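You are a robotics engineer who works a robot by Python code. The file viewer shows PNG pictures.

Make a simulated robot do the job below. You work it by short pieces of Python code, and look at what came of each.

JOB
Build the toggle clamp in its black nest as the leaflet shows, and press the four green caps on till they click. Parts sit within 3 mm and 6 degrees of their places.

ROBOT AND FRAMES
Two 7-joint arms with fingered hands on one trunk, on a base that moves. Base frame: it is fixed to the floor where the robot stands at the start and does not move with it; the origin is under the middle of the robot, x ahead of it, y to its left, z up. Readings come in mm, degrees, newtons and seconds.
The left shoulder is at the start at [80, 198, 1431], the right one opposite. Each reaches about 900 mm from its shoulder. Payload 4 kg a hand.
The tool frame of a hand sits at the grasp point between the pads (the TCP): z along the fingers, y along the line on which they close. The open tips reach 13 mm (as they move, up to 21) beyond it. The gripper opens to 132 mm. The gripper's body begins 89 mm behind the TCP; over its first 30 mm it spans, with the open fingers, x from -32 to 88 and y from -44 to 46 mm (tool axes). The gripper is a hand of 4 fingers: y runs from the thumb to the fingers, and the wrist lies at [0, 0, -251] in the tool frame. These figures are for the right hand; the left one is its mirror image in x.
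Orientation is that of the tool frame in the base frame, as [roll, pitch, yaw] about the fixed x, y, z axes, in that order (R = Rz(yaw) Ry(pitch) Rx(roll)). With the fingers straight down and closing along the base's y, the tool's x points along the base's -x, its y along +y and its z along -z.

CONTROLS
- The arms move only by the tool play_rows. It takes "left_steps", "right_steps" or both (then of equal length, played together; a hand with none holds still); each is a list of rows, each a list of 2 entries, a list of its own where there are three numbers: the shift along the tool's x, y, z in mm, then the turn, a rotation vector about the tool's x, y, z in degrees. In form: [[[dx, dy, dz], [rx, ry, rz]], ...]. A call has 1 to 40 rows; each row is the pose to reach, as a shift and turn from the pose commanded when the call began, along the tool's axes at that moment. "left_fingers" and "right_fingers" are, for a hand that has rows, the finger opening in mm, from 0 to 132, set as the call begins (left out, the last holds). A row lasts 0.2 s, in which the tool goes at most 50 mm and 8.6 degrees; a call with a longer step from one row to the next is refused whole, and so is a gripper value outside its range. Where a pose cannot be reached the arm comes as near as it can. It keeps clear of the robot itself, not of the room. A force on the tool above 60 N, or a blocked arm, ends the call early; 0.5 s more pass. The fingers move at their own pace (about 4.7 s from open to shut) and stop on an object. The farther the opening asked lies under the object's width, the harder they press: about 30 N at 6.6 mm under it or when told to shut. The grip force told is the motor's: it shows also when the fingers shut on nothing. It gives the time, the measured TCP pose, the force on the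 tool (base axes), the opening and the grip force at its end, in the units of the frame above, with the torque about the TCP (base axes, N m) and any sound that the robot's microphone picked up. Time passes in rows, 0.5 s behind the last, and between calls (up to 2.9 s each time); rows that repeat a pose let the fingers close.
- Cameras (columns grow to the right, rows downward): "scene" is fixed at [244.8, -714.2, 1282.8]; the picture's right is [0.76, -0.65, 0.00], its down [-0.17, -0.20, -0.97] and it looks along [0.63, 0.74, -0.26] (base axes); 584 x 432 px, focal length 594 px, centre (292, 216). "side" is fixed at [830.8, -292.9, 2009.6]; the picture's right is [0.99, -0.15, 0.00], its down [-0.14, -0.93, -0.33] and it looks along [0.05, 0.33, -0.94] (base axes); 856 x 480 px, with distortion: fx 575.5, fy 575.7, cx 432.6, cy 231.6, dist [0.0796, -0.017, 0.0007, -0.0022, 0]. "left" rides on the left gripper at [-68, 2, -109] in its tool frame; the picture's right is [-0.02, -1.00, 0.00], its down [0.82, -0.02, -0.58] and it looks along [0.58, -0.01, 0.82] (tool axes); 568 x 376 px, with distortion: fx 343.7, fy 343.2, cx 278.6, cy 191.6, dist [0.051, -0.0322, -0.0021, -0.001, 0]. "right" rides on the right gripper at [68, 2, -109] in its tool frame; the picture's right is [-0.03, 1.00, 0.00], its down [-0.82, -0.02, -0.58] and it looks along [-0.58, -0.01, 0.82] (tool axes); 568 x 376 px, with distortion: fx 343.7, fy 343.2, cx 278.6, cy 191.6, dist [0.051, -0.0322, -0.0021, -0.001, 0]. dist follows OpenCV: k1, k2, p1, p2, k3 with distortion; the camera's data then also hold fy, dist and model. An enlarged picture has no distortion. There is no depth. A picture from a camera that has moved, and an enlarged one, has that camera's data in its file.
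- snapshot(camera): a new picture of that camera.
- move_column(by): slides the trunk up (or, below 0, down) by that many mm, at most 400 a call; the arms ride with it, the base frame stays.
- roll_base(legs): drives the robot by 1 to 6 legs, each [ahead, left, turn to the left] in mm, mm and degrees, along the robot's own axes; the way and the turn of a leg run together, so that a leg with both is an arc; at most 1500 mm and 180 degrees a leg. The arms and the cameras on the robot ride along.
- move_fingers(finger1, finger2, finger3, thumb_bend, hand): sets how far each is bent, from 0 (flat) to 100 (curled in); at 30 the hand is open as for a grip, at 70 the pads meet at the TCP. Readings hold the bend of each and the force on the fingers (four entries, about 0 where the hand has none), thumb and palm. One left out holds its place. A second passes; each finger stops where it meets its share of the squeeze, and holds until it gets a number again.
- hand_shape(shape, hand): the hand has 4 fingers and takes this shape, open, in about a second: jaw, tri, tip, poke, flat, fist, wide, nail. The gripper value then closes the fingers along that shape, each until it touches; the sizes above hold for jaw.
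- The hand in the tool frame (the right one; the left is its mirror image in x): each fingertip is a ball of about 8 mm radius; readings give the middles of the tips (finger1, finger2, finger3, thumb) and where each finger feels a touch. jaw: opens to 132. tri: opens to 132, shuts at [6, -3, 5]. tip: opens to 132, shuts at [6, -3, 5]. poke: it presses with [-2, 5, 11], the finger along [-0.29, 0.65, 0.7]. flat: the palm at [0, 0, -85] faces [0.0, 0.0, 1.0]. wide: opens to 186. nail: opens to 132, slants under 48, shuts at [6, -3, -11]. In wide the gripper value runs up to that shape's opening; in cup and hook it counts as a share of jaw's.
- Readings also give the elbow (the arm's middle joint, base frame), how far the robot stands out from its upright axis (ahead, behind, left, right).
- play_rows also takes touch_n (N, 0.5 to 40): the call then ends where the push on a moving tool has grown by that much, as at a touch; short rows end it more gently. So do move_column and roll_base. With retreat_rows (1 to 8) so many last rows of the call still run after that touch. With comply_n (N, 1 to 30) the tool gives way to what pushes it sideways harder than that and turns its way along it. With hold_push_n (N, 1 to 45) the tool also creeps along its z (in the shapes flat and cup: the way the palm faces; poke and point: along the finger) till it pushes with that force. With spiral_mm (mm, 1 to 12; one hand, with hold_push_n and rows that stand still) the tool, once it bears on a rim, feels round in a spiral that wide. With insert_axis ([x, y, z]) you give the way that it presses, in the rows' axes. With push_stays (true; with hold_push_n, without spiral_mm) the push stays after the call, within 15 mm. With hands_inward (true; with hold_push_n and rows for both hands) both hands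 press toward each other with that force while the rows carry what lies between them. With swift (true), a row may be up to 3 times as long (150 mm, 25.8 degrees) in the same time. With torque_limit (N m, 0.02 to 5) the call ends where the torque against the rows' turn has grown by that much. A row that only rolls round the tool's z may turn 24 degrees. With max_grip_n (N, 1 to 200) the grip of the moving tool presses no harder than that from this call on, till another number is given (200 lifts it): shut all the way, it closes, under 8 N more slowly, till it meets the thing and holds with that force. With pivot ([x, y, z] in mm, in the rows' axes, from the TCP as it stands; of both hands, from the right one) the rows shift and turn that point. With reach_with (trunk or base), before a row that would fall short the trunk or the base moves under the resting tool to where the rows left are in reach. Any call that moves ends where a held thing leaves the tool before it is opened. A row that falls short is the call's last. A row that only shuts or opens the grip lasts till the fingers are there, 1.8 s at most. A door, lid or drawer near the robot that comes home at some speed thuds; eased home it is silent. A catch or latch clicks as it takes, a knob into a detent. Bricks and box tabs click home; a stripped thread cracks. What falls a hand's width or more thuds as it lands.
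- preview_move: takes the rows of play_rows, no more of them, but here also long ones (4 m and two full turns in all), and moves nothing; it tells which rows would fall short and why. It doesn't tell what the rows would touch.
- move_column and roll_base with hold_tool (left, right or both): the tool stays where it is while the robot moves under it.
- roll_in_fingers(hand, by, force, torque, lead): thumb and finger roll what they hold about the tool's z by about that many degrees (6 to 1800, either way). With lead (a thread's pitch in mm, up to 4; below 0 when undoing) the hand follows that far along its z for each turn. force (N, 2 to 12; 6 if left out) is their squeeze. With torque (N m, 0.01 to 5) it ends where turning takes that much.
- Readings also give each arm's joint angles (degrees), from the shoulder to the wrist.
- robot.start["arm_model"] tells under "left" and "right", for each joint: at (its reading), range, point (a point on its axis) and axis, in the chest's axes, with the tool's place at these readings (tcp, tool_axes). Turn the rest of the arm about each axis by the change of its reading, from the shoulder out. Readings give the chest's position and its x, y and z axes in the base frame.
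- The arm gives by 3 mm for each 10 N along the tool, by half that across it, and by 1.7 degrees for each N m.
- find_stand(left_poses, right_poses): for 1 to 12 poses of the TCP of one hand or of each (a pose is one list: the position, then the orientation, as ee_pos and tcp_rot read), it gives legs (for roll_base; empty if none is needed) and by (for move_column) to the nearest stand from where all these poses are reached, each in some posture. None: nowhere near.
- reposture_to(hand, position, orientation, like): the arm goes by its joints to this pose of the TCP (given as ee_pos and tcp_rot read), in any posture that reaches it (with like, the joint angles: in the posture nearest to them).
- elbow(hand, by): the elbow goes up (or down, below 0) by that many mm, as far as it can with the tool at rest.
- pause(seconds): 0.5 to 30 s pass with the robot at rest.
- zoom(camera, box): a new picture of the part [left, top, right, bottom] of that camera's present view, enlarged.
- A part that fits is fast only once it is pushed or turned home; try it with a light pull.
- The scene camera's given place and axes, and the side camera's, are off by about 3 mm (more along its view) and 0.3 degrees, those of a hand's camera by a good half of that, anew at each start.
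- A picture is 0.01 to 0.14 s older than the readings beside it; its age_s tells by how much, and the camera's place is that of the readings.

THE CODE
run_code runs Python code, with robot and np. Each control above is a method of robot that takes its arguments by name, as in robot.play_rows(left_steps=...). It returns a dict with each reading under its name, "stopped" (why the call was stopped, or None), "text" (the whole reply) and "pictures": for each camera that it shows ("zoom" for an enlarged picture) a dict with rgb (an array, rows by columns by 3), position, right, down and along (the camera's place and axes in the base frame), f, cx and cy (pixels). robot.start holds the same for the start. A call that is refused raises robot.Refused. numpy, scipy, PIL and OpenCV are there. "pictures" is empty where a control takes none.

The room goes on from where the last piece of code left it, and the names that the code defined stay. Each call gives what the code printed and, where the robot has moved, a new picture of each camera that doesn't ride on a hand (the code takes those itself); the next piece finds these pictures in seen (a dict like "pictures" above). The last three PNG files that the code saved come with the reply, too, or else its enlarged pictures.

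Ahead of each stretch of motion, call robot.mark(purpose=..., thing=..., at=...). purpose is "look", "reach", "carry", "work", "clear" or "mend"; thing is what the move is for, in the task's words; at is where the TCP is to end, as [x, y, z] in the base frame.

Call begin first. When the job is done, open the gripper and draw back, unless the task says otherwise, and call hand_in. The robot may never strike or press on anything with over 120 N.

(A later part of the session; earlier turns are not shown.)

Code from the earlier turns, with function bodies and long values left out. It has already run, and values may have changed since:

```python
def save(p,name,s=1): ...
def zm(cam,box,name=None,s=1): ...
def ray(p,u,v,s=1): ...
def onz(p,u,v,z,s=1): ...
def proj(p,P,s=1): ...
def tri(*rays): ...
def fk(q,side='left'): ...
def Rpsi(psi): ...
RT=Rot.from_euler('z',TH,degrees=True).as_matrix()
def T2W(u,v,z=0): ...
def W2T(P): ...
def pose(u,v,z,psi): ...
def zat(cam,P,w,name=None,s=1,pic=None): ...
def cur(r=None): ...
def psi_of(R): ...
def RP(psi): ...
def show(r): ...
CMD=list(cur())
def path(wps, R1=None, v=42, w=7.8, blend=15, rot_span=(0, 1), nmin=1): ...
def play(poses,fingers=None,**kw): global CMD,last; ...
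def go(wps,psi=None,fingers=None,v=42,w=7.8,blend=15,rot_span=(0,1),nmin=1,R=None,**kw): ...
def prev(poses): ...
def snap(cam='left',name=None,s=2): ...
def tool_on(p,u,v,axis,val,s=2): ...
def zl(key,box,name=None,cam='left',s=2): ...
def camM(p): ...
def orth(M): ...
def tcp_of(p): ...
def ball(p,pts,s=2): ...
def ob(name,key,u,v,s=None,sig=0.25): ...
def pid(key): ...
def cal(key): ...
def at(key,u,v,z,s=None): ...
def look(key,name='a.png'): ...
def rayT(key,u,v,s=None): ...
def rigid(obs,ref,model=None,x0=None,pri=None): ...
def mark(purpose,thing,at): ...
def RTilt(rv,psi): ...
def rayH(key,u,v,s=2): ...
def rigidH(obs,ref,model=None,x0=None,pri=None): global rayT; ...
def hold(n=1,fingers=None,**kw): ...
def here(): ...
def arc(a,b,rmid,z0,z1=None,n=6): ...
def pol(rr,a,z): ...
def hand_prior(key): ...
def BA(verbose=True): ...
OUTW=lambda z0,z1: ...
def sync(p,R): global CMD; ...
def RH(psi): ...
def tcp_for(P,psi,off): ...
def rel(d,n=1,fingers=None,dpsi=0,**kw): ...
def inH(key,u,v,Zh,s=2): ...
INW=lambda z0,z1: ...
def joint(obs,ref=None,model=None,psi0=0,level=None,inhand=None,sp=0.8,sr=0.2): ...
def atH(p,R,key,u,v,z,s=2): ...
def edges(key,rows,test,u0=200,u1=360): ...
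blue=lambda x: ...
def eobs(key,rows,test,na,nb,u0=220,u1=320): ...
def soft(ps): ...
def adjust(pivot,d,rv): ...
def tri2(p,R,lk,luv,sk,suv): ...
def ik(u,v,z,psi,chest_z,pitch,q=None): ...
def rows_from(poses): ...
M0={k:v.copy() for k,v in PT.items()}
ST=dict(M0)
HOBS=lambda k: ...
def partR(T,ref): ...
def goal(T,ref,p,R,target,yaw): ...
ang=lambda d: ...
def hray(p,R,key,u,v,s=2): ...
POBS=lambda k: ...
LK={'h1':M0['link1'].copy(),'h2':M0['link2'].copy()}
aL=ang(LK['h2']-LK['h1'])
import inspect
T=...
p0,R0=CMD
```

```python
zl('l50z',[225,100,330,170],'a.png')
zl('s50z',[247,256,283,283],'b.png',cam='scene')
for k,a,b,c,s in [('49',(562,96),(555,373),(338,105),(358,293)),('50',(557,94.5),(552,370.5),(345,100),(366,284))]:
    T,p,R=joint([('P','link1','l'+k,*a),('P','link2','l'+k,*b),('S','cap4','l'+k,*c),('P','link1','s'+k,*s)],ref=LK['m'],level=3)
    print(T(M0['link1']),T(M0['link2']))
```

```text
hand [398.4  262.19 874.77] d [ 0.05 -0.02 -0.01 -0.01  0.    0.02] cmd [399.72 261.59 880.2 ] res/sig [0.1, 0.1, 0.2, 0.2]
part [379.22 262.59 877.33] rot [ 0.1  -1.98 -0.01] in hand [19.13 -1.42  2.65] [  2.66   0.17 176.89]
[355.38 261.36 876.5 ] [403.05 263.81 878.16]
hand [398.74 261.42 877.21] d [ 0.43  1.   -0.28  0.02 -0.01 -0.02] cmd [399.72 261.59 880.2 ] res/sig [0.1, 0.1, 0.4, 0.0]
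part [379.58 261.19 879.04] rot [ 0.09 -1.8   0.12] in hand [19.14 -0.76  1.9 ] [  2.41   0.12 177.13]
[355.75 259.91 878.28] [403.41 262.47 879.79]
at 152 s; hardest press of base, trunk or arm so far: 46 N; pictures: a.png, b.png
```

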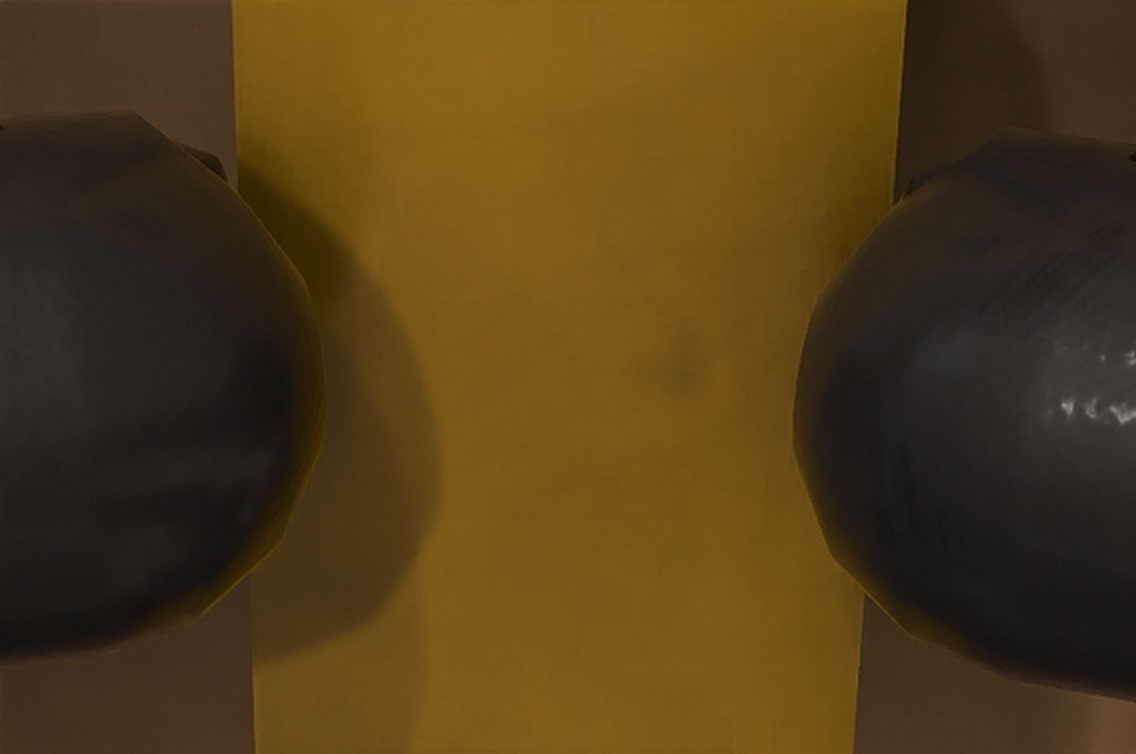

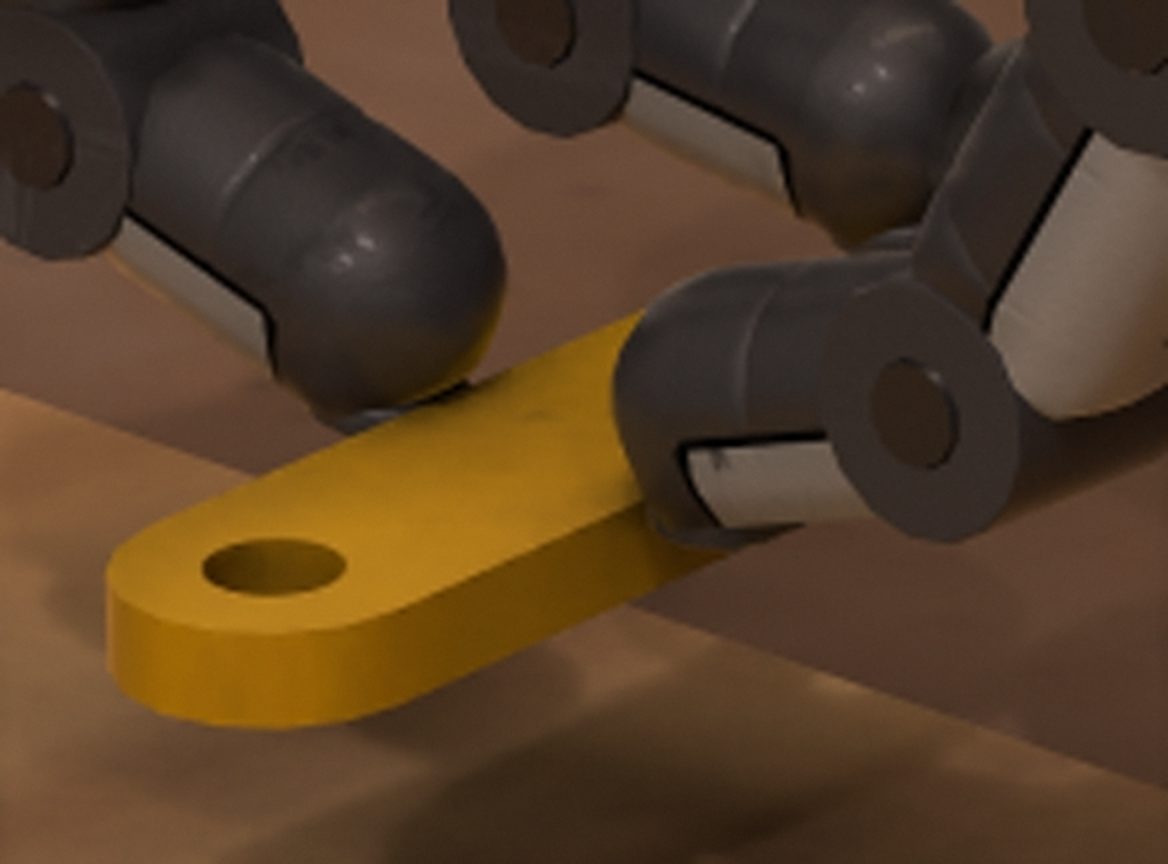

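```python
mark('mend','yellow link',(398.6,262,848))
p0,R0=CMD
r=play([(p0+np.array([0,0,d]),R0) for d in (-8,-17,-21.5)])
look('l51','a.png')
zl('l51z',[225,100,330,170],'c.png')
zl('s51',[225,250,322,322],'b.png',cam='scene')
```

```text
t 152.6 T [399.1  261.46 855.3 ] psi -177.00 tilt [ 0.21 -0.19] F [ 0.56 -0.37 -0.1 ] M [-0.04 -0.01 -0.01] gap 8.0 grip 4.9 stop None
  tips [[-17.8, 13.9, -9.9], [17.7, 6.5, -13.4], [18.0, -6.9, -12.7], [-19.5, -15.9, -11.1]] ff [5.4, 0.0, 0.1, 0.0, 5.3, 0.0] q [43.9, -25.2, 54.9, 78.0, 52.5, -137.6, -125.2]
   ['left_touch: [[-18.8, 9.0, -2.2], -, -, [-19.2, -11.4, -2.2]]', "left joints allow a turn about the tool's z of: [60.0, -190.0]", 'hardest press of base, trunk or arm so far: 46 N', 'stops so far: 1']
  cmd [399.72 261.59 858.7 ] -177.00
tcp [399.28 261.81 855.05] psi -176.94 tilt [0.29 0.01] cmd [399.72 261.59 858.7 ]
at 153 s; hardest press of base, trunk or arm so far: 46 N; pictures: scene, side, a.png, c.png, b.png
```

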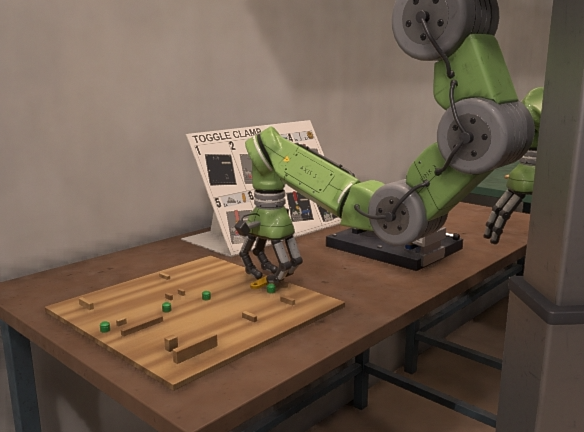

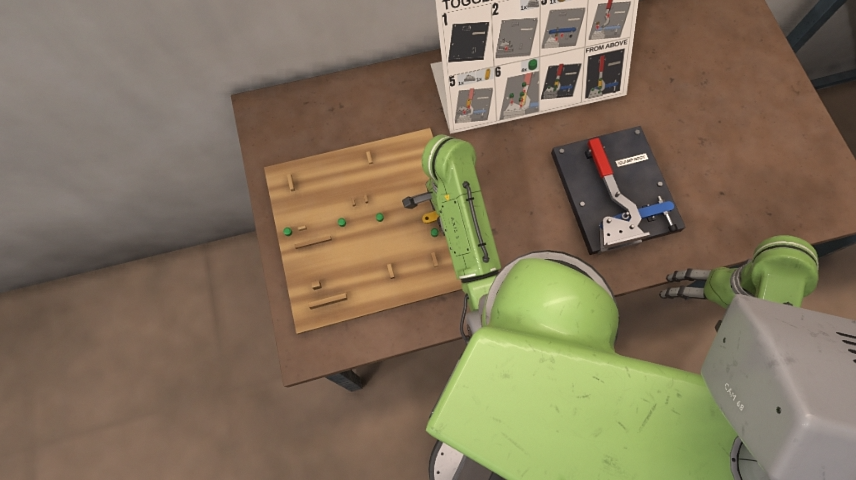

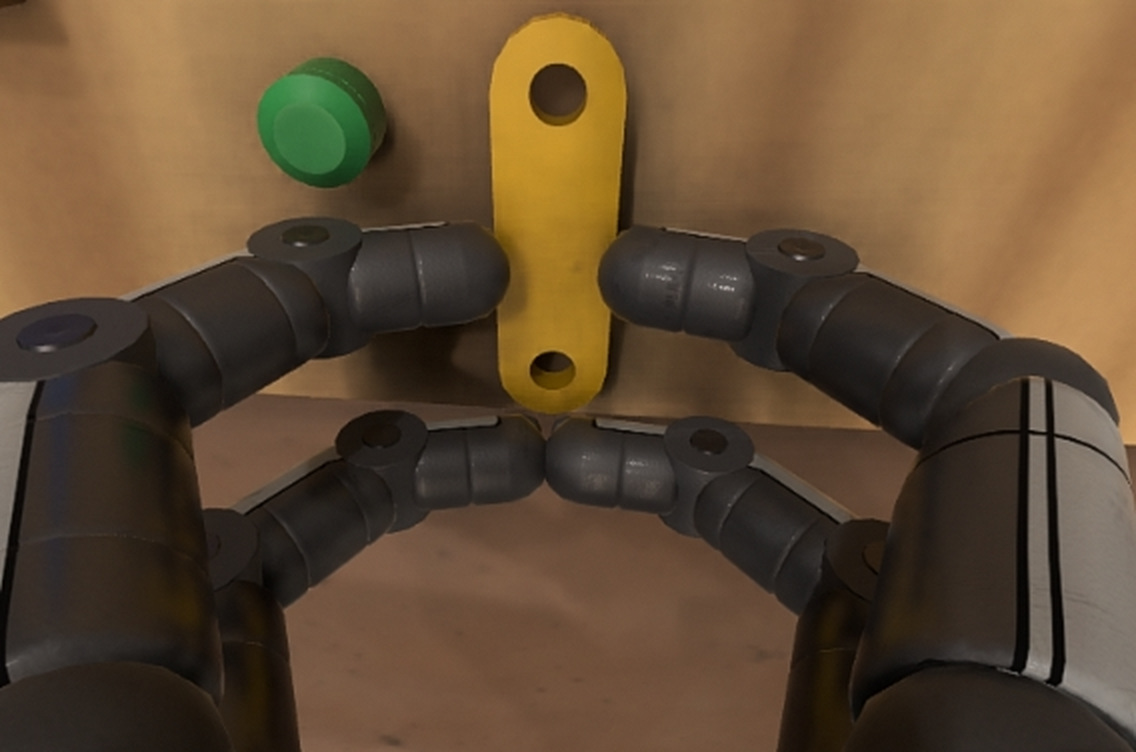

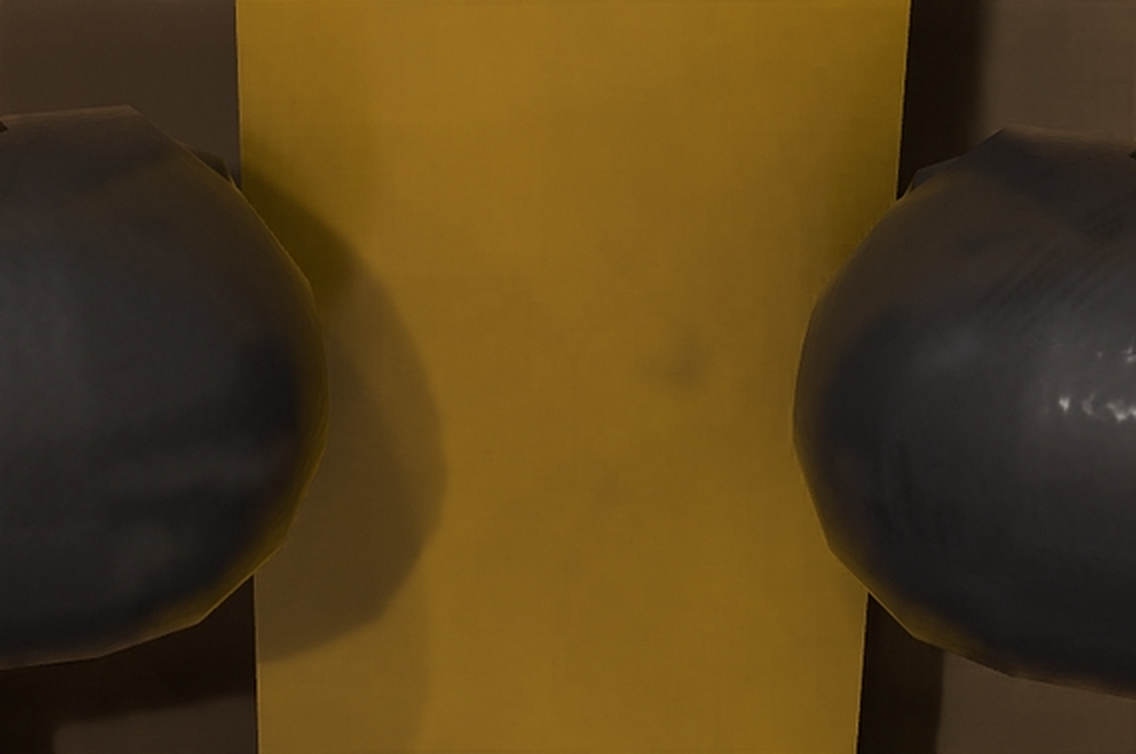

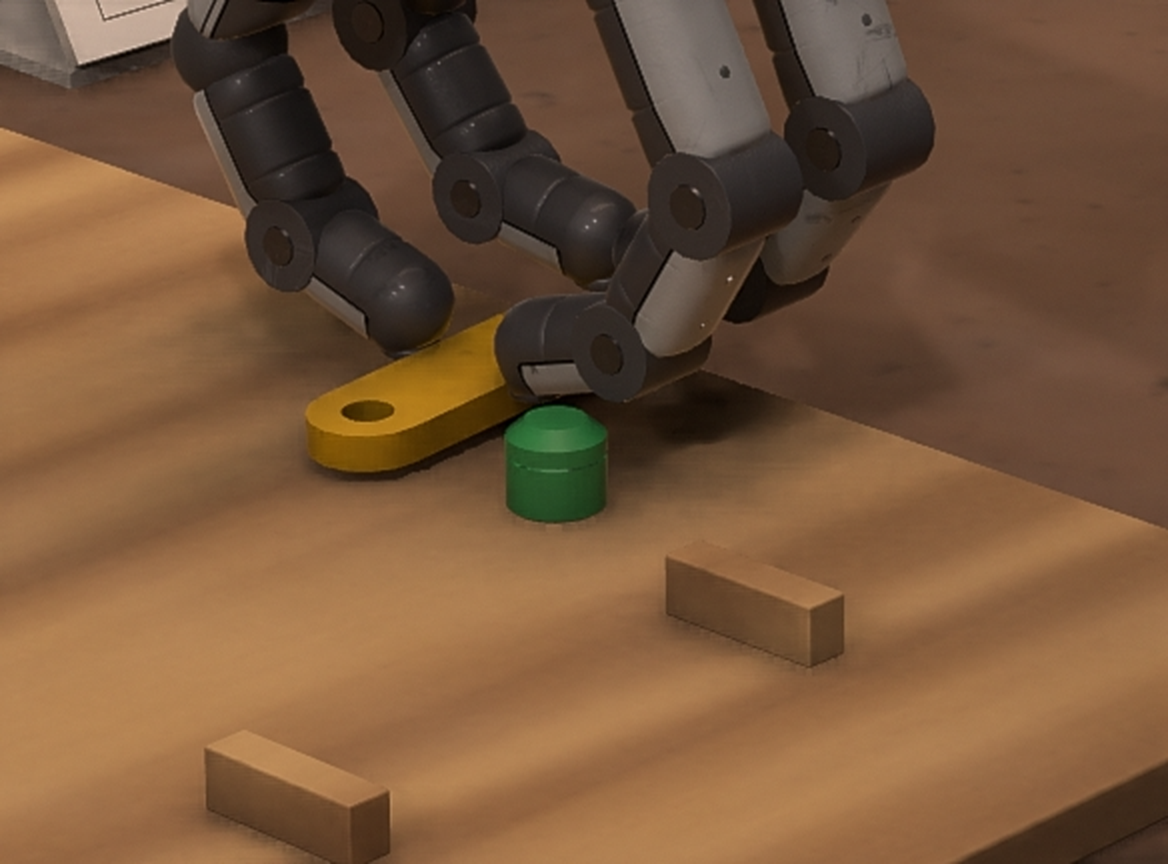

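```python
r=rel([0,0,-6.2],3,max_grip_n=1)
look('l52','a.png')
zl('s52',[225,250,322,322],'b.png',cam='scene')
```

```text
t 153.7 T [399.68 261.29 852.8 ] psi -177.00 tilt [0.1  0.01] F [-0.58 -0.64  3.5 ] M [0.05 0.06 0.05] gap 8.8 grip 0.8 stop None
  tips [[-17.8, 13.9, -9.9], [17.3, 9.3, -12.4], [18.0, -9.0, -11.5], [-19.5, -15.9, -11.1]] ff [4.3, 0.0, 0.1, 0.0, 4.6, 0.1] q [43.8, -24.7, 53.9, 78.0, 51.5, -136.3, -126.0]
   ['left_touch: [[-19.4, 9.7, -3.1], -, -, [-18.6, -11.4, -2.8]]', "left joints allow a turn about the tool's z of: [50.0, -210.0]", 'hardest press of base, trunk or arm so far: 46 N', 'stops so far: 1']
  cmd [399.72 261.59 852.5 ] -177.00
tcp [398.46 262.34 850.99] psi -176.99 tilt [0.22 0.23] cmd [399.72 261.59 852.5 ]
at 154 s; hardest press of base, trunk or arm so far: 46 N; pictures: scene, side, a.png, b.png
```

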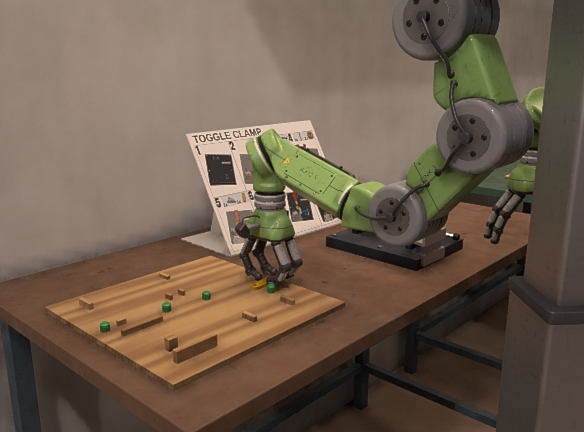

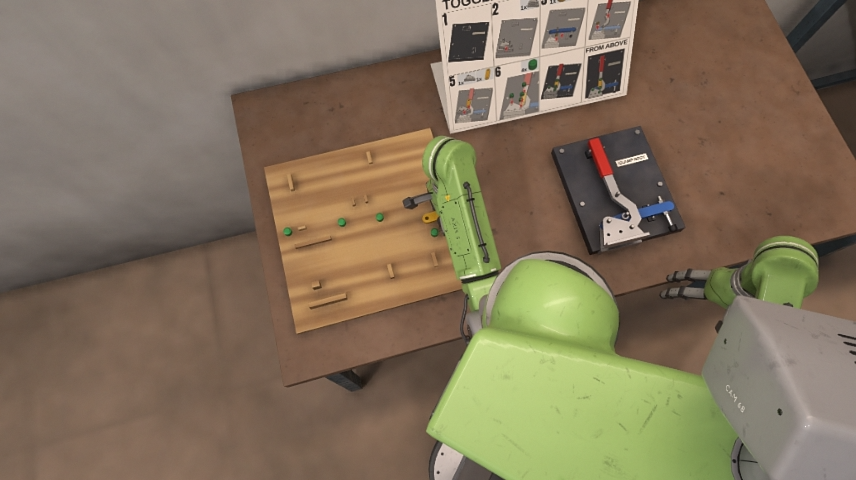

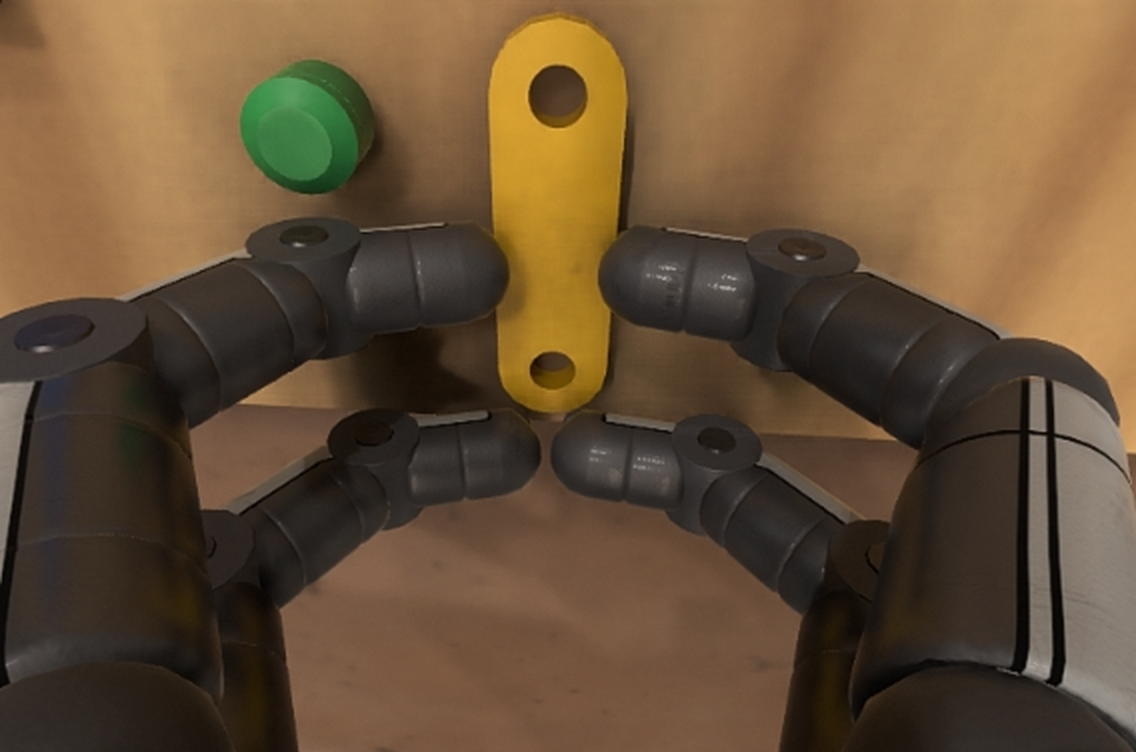

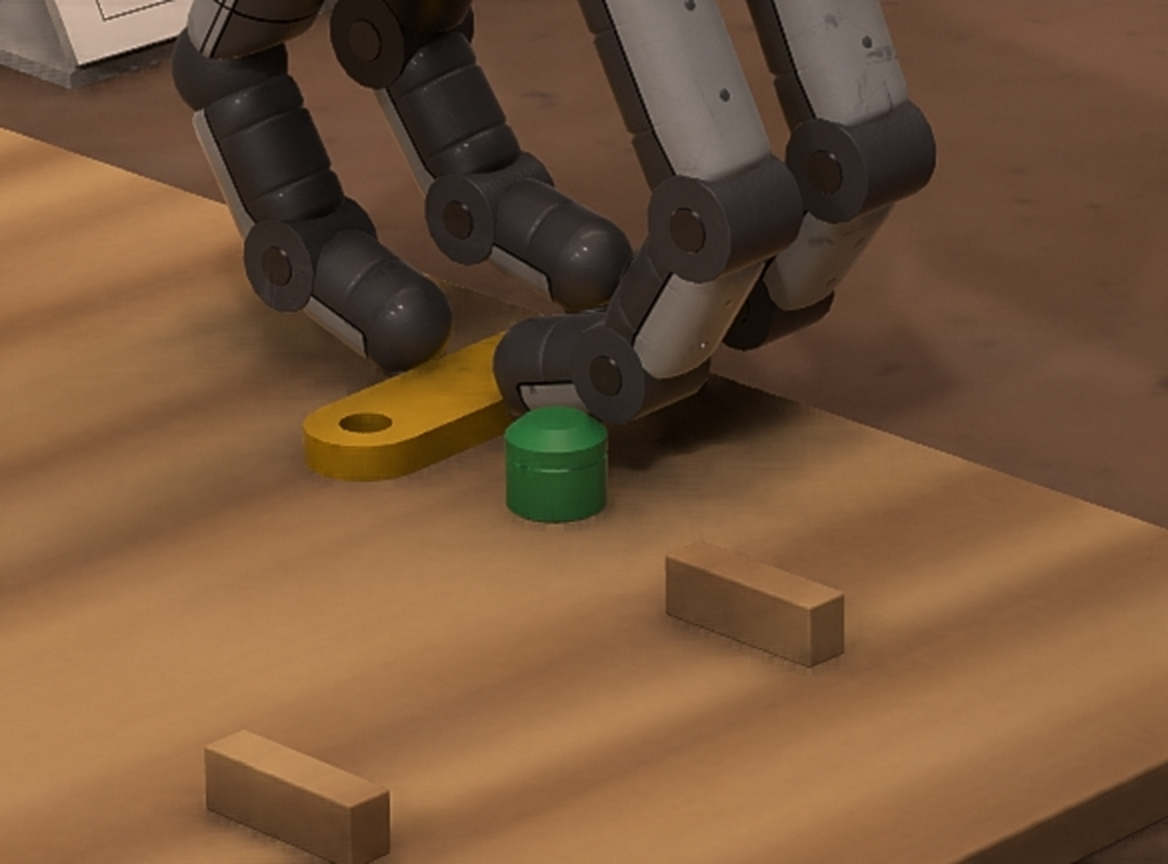

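```python
p0,R0=CMD
r=play([(p0+RT@np.array([2.3,0.12,0.0])*a,R0) for a in (0,0,0.5,1)],20,max_grip_n=200)
r=hold(2,0,max_grip_n=5)
look('l53','a.png')
zl('s53',[225,250,322,322],'b.png',cam='scene')
```

```text
t 155.7 T [401.25 261.82 848.9 ] psi -177.00 tilt [ 0.21 -0.19] F [-0.32 -0.16 -0.8 ] M [ 0.03 -0.    0.01] gap 19.9 grip 0.1 stop None
  tips [[-18.4, 17.4, -11.3], [18.0, 17.3, -10.5], [17.8, -18.0, -11.0], [-18.9, -18.2, -11.0]] ff [0.0, 0.0, 0.0, 0.1, 0.0, 0.0] q [43.6, -24.6, 53.5, 77.8, 51.3, -136.0, -126.0]
   ["left joints allow a turn about the tool's z of: [50.0, -210.0]", 'hardest press of base, trunk or arm so far: 46 N', 'stops so far: 1']
  cmd [402.02 261.71 852.5 ] -177.00
t 157.4 T [401.06 262.74 849.2 ] psi -177.00 tilt [ 0.11 -0.09] F [-0.06  0.31  2.3 ] M [ 0.01  0.05 -0.02] gap 7.0 grip 5.2 stop None
  tips [[-18.4, 16.2, -11.0], [17.5, 5.5, -11.7], [18.3, -6.7, -11.6], [-19.8, -14.5, -11.2]] ff [5.3, 0.0, 0.0, 0.0, 5.8, 0.0] q [43.5, -24.6, 53.7, 77.9, 51.4, -136.1, -125.9]
   ['left_mean force: [0.23, 0.21, 1.17]', 'left_touch: [[-17.0, 10.7, -5.5], -, -, [-20.8, -9.4, -5.1]]', 'right_mean force: [-0.18, 0.11, -0.19]', "left joints allow a turn about the tool's z of: [50.0, -210.0]", 'hardest press of base, trunk or arm so far: 46 N', 'stops so far: 1']
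  cmd [402.02 261.71 852.5 ] -177.00
tcp [401.95 262.51 851.22] psi -177.07 tilt [0.17 0.16] cmd [402.02 261.71 852.5 ]
at 157 s; hardest press of base, trunk or arm so far: 46 N; pictures: scene, side, a.png, b.png
```

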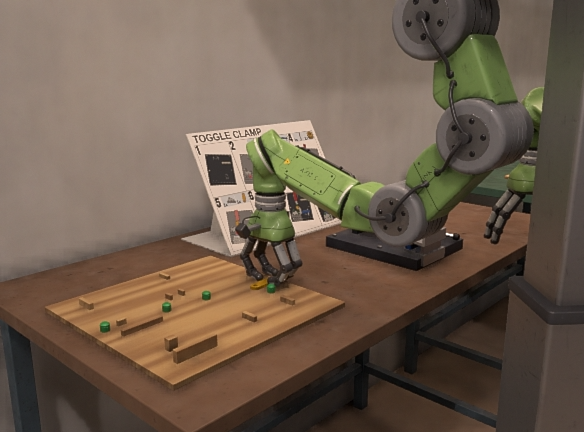

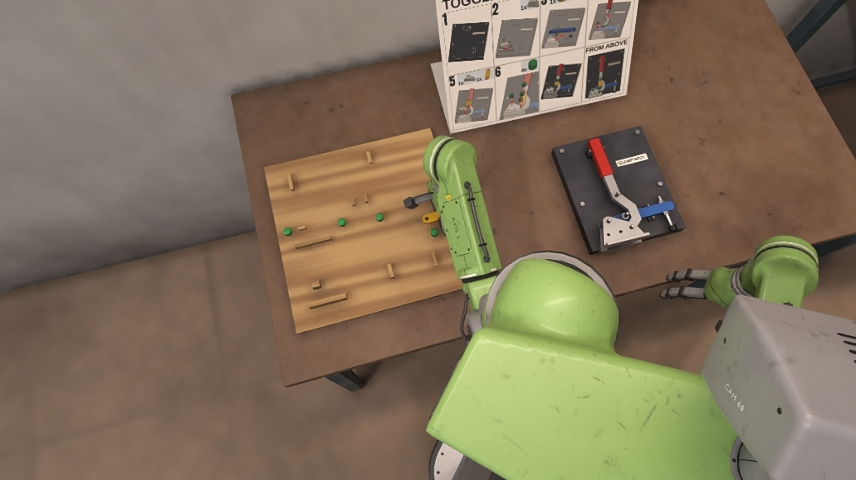

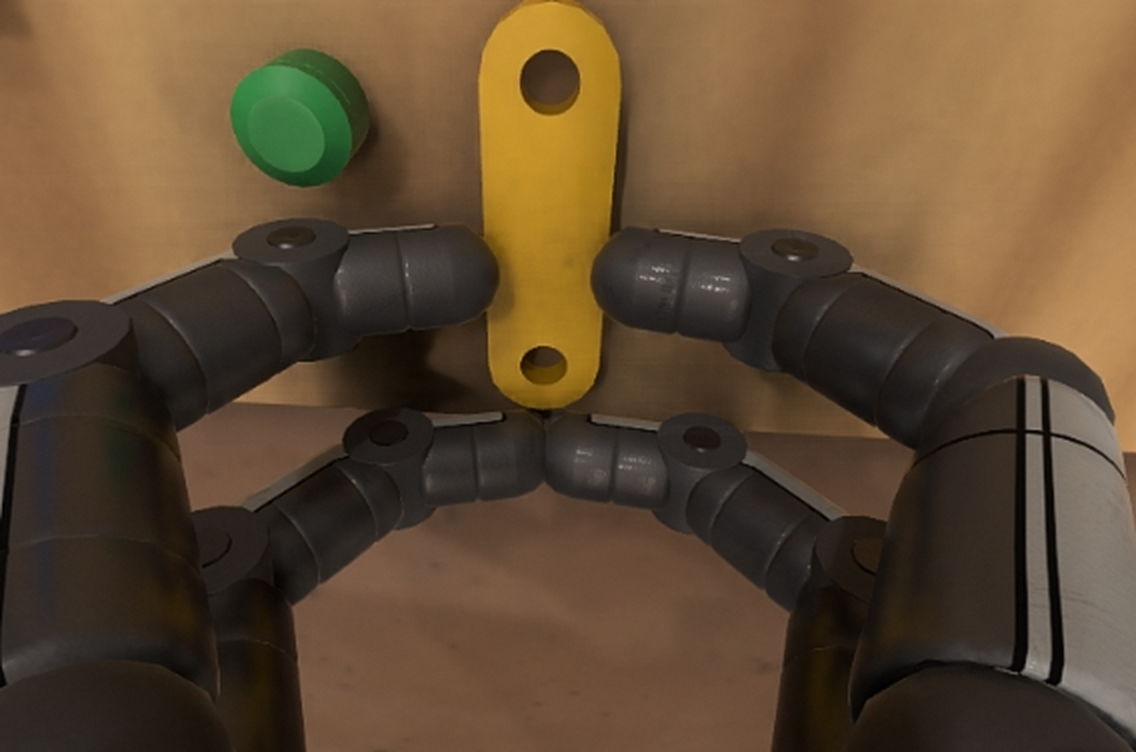

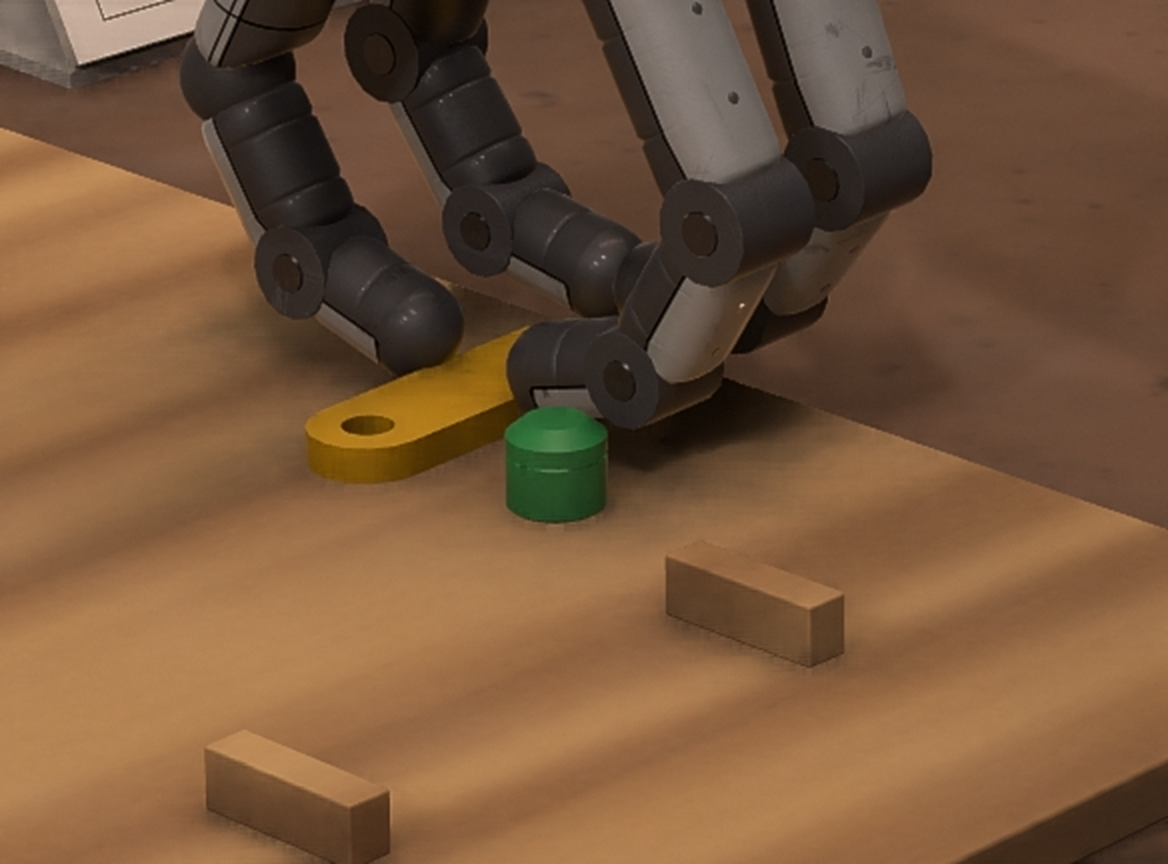

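```python
mark('carry','yellow link',(748.2,190.5,893))
p0,R0=CMD
r=play([(p0+np.array([0,0,d]),R0) for d in (4,12,20)])
look('l54','a.png')
zl('s54',[225,250,322,322],'b.png',cam='scene')
zl('s54z',[247,256,283,283],'c.png',cam='scene')
```

```text
t 158.4 T [400.19 262.24 869.2 ] psi -177.00 tilt [ 0.2  -0.09] F [ 0.24 -0.53 -1.2 ] M [ 0.01 -0.05 -0.01] gap 6.2 grip 5.2 stop None
  tips [[-18.2, 15.7, -9.9], [17.5, 5.5, -11.7], [18.3, -6.7, -11.6], [-19.8, -14.5, -11.2]] ff [4.4, 0.1, 0.0, 0.0, 4.4, 0.0] q [43.6, -26.0, 57.9, 77.3, 54.5, -140.4, -122.9]
   ['left_touch: [[-18.5, 10.9, -3.3], -, -, [-20.8, -9.9, -3.1]]', "left joints allow a turn about the tool's z of: [70.0, -170.0]", 'hardest press of base, trunk or arm so far: 46 N', 'stops so far: 1']
  cmd [402.02 261.71 872.5 ] -177.00
tcp [401.2  261.11 869.24] psi -176.97 tilt [ 0.28 -0.01] cmd [402.02 261.71 872.5 ]
at 158 s; hardest press of base, trunk or arm so far: 46 N; pictures: scene, side, a.png, b.png, c.png
```

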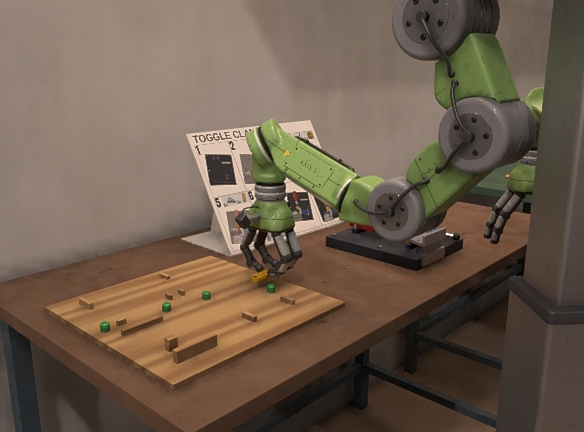

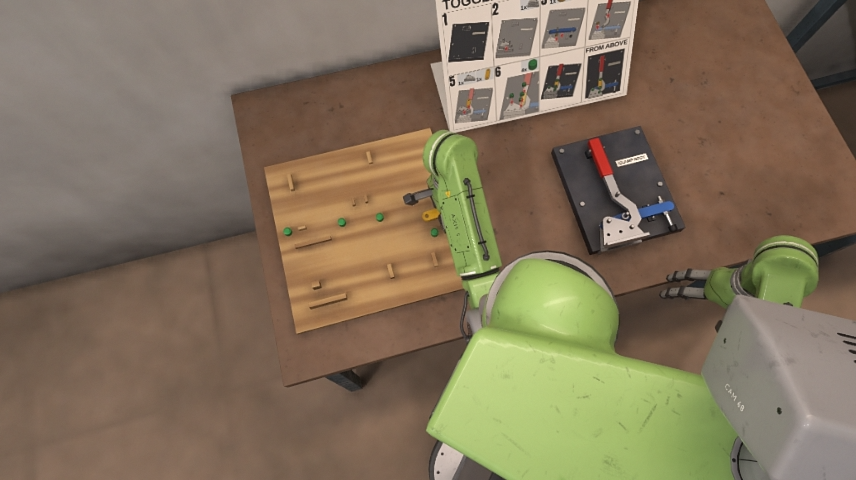

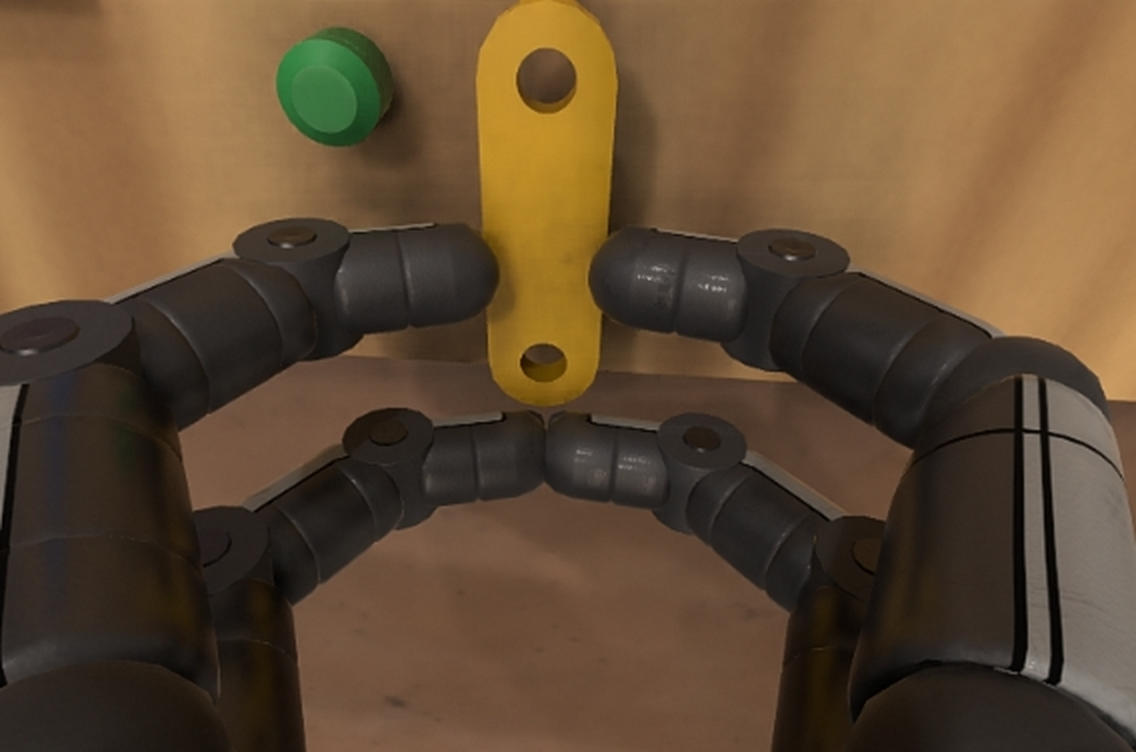

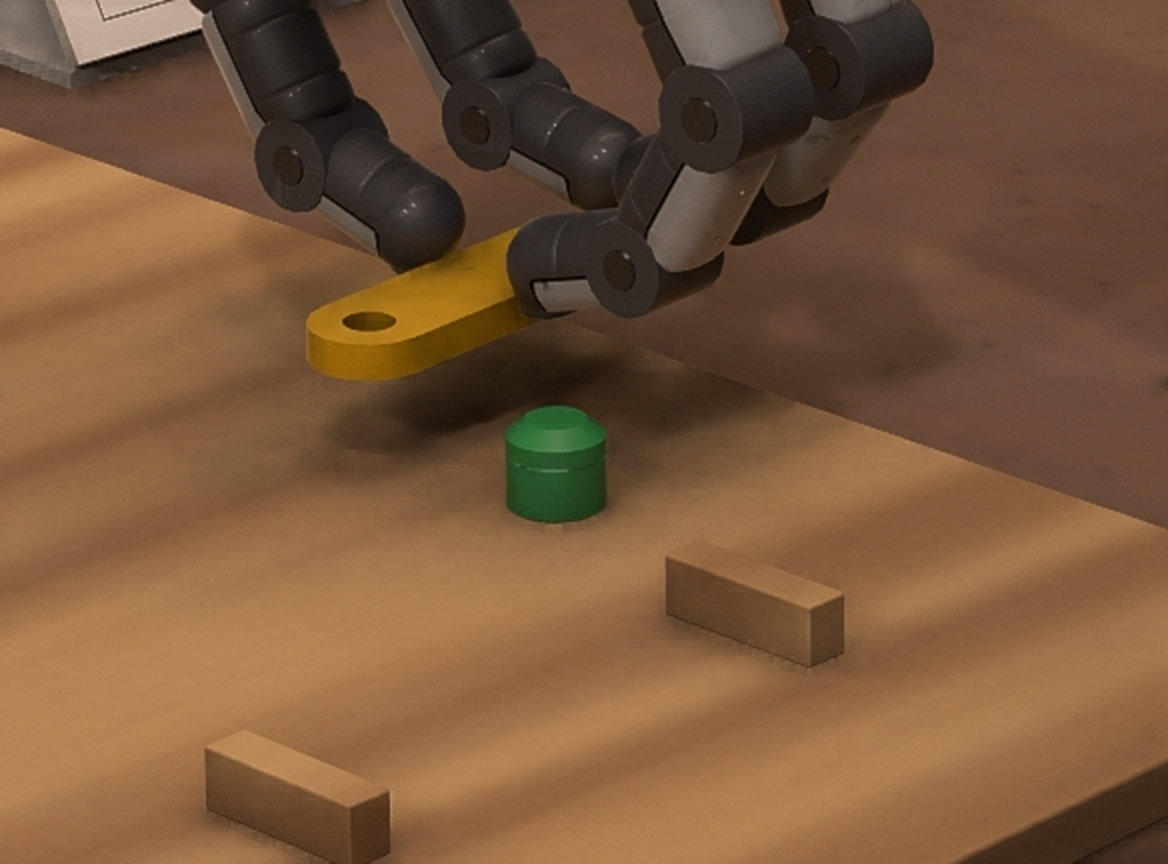

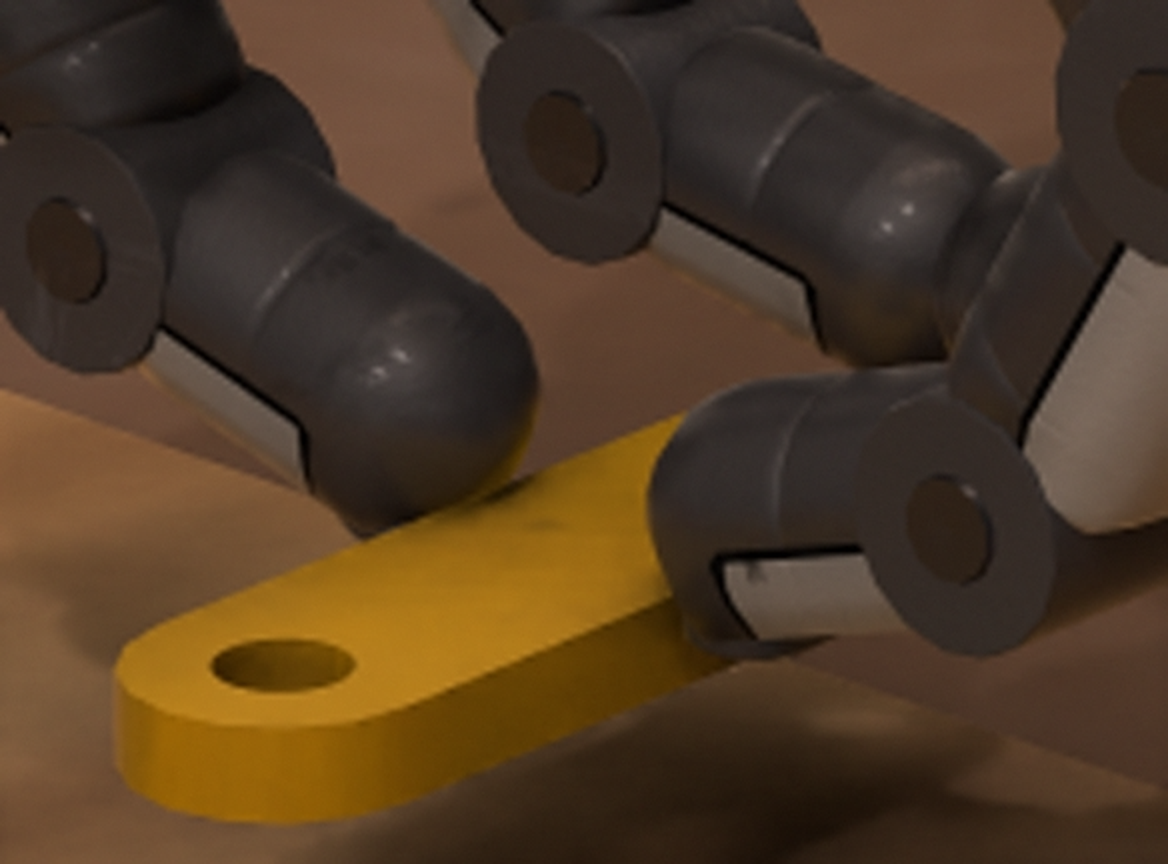

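```python
T,p,R=joint([('P','link1','l54',546.5,80),('P','link2','l54',543,362.5),('S','cap4','l54',324,99),('P','link1','s54',369,321.5)],ref=LK['m'],level=3)
hL=[R.T@(T(M0[k])-p) for k in ('link1','link2')];print(hL)
sync(p,R)
mCD=(ST['C']+ST['D'])/2;yaw=ang(ST['D']-ST['C'])-aL
g,Rg=goal(T,LK['m'],p,R,[mCD[0],mCD[1],895.7],yaw);print(g,yaw,psi_of(Rg),np.degrees(Rg[:,2]@RT)[:2])
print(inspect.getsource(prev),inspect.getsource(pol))
ps=soft(path([(408,272,900),pol(410,76,935),pol(420,56,945),pol(430,44,942),(g[0],g[1],936),(g[0],g[1],g[2]+26)],Rg,v=34))
print(len(ps));prev(ps)
```

```text
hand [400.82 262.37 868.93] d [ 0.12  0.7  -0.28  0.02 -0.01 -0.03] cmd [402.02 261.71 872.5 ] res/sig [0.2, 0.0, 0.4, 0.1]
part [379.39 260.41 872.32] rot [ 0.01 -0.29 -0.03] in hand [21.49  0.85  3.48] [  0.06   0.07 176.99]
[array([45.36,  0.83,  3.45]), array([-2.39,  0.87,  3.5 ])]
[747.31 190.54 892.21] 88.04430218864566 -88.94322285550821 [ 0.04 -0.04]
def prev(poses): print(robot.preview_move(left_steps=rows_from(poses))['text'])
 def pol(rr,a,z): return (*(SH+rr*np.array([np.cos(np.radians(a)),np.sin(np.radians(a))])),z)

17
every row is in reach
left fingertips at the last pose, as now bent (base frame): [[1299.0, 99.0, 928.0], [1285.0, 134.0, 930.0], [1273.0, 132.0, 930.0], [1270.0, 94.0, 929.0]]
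at 158 s; hardest press of base, trunk or arm so far: 46 N; pictures: scene, side
```

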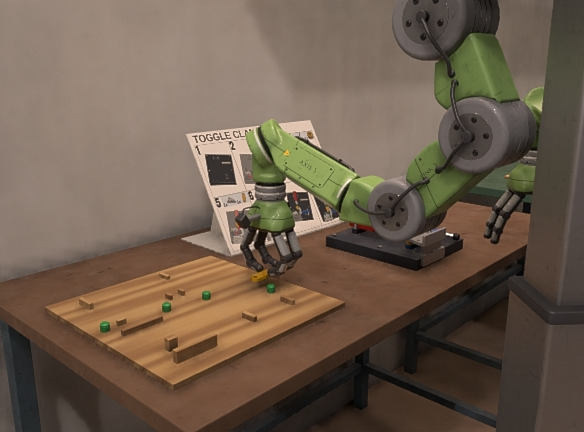

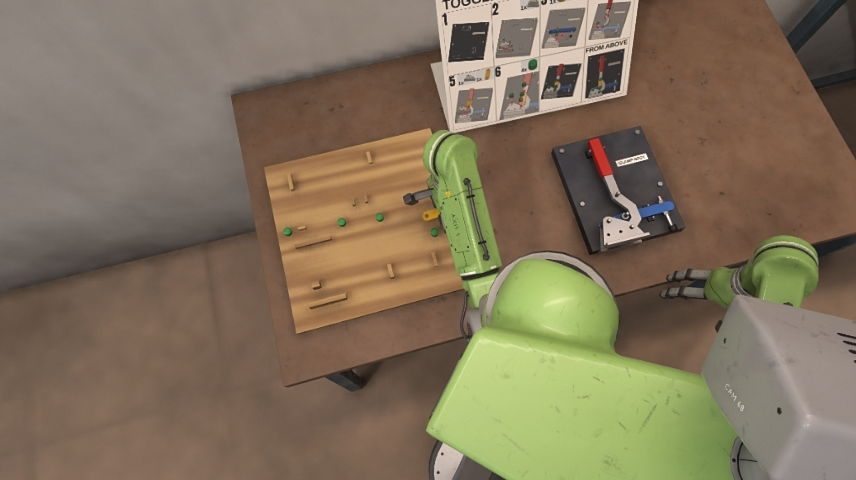

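```python
gL,RgL=g,Rg
mark('carry','yellow link',g)
ps=soft(path([(412,278,895),pol(410,76,925),pol(420,56,942),pol(430,44,940),(g[0],g[1],934),(g[0],g[1],g[2]+25)],Rg,v=32,w=7,rot_span=(0.08,0.95)))
print(len(ps))
r=play(ps)
look('l55','a.png')
zl('s55',[360,195,457,267],'b.png',cam='scene')
```

```text
18
t 162.3 T [748.65 189.61 917.6 ] psi -89.00 tilt [0.1 0. ] F [-0.42 -0.15 -0.6 ] M [-0.01 -0.04  0.  ] gap 6.8 grip 5.9 stop None
  tips [[-18.3, 15.1, -10.4], [17.5, 5.5, -11.7], [18.3, -6.7, -11.6], [-19.0, -15.5, -10.6]] ff [4.5, 0.0, 0.0, 0.0, 4.5, 0.0] q [-8.4, -12.2, 82.1, 32.2, 45.3, -127.4, 8.2]
   ['left_touch: [[-19.3, 10.5, -4.0], -, -, [-20.5, -9.9, -2.8]]', "left joints allow a turn about the tool's z of: [200.0, -170.0]", 'hardest press of base, trunk or arm so far: 46 N', 'stops so far: 1']
  cmd [747.31 190.54 917.21] -88.94
tcp [749.17 188.55 919.08] psi -88.87 tilt [-0.05  0.23] cmd [747.31 190.54 917.21]
at 162 s; hardest press of base, trunk or arm so far: 46 N; pictures: scene, side, a.png, b.png
```

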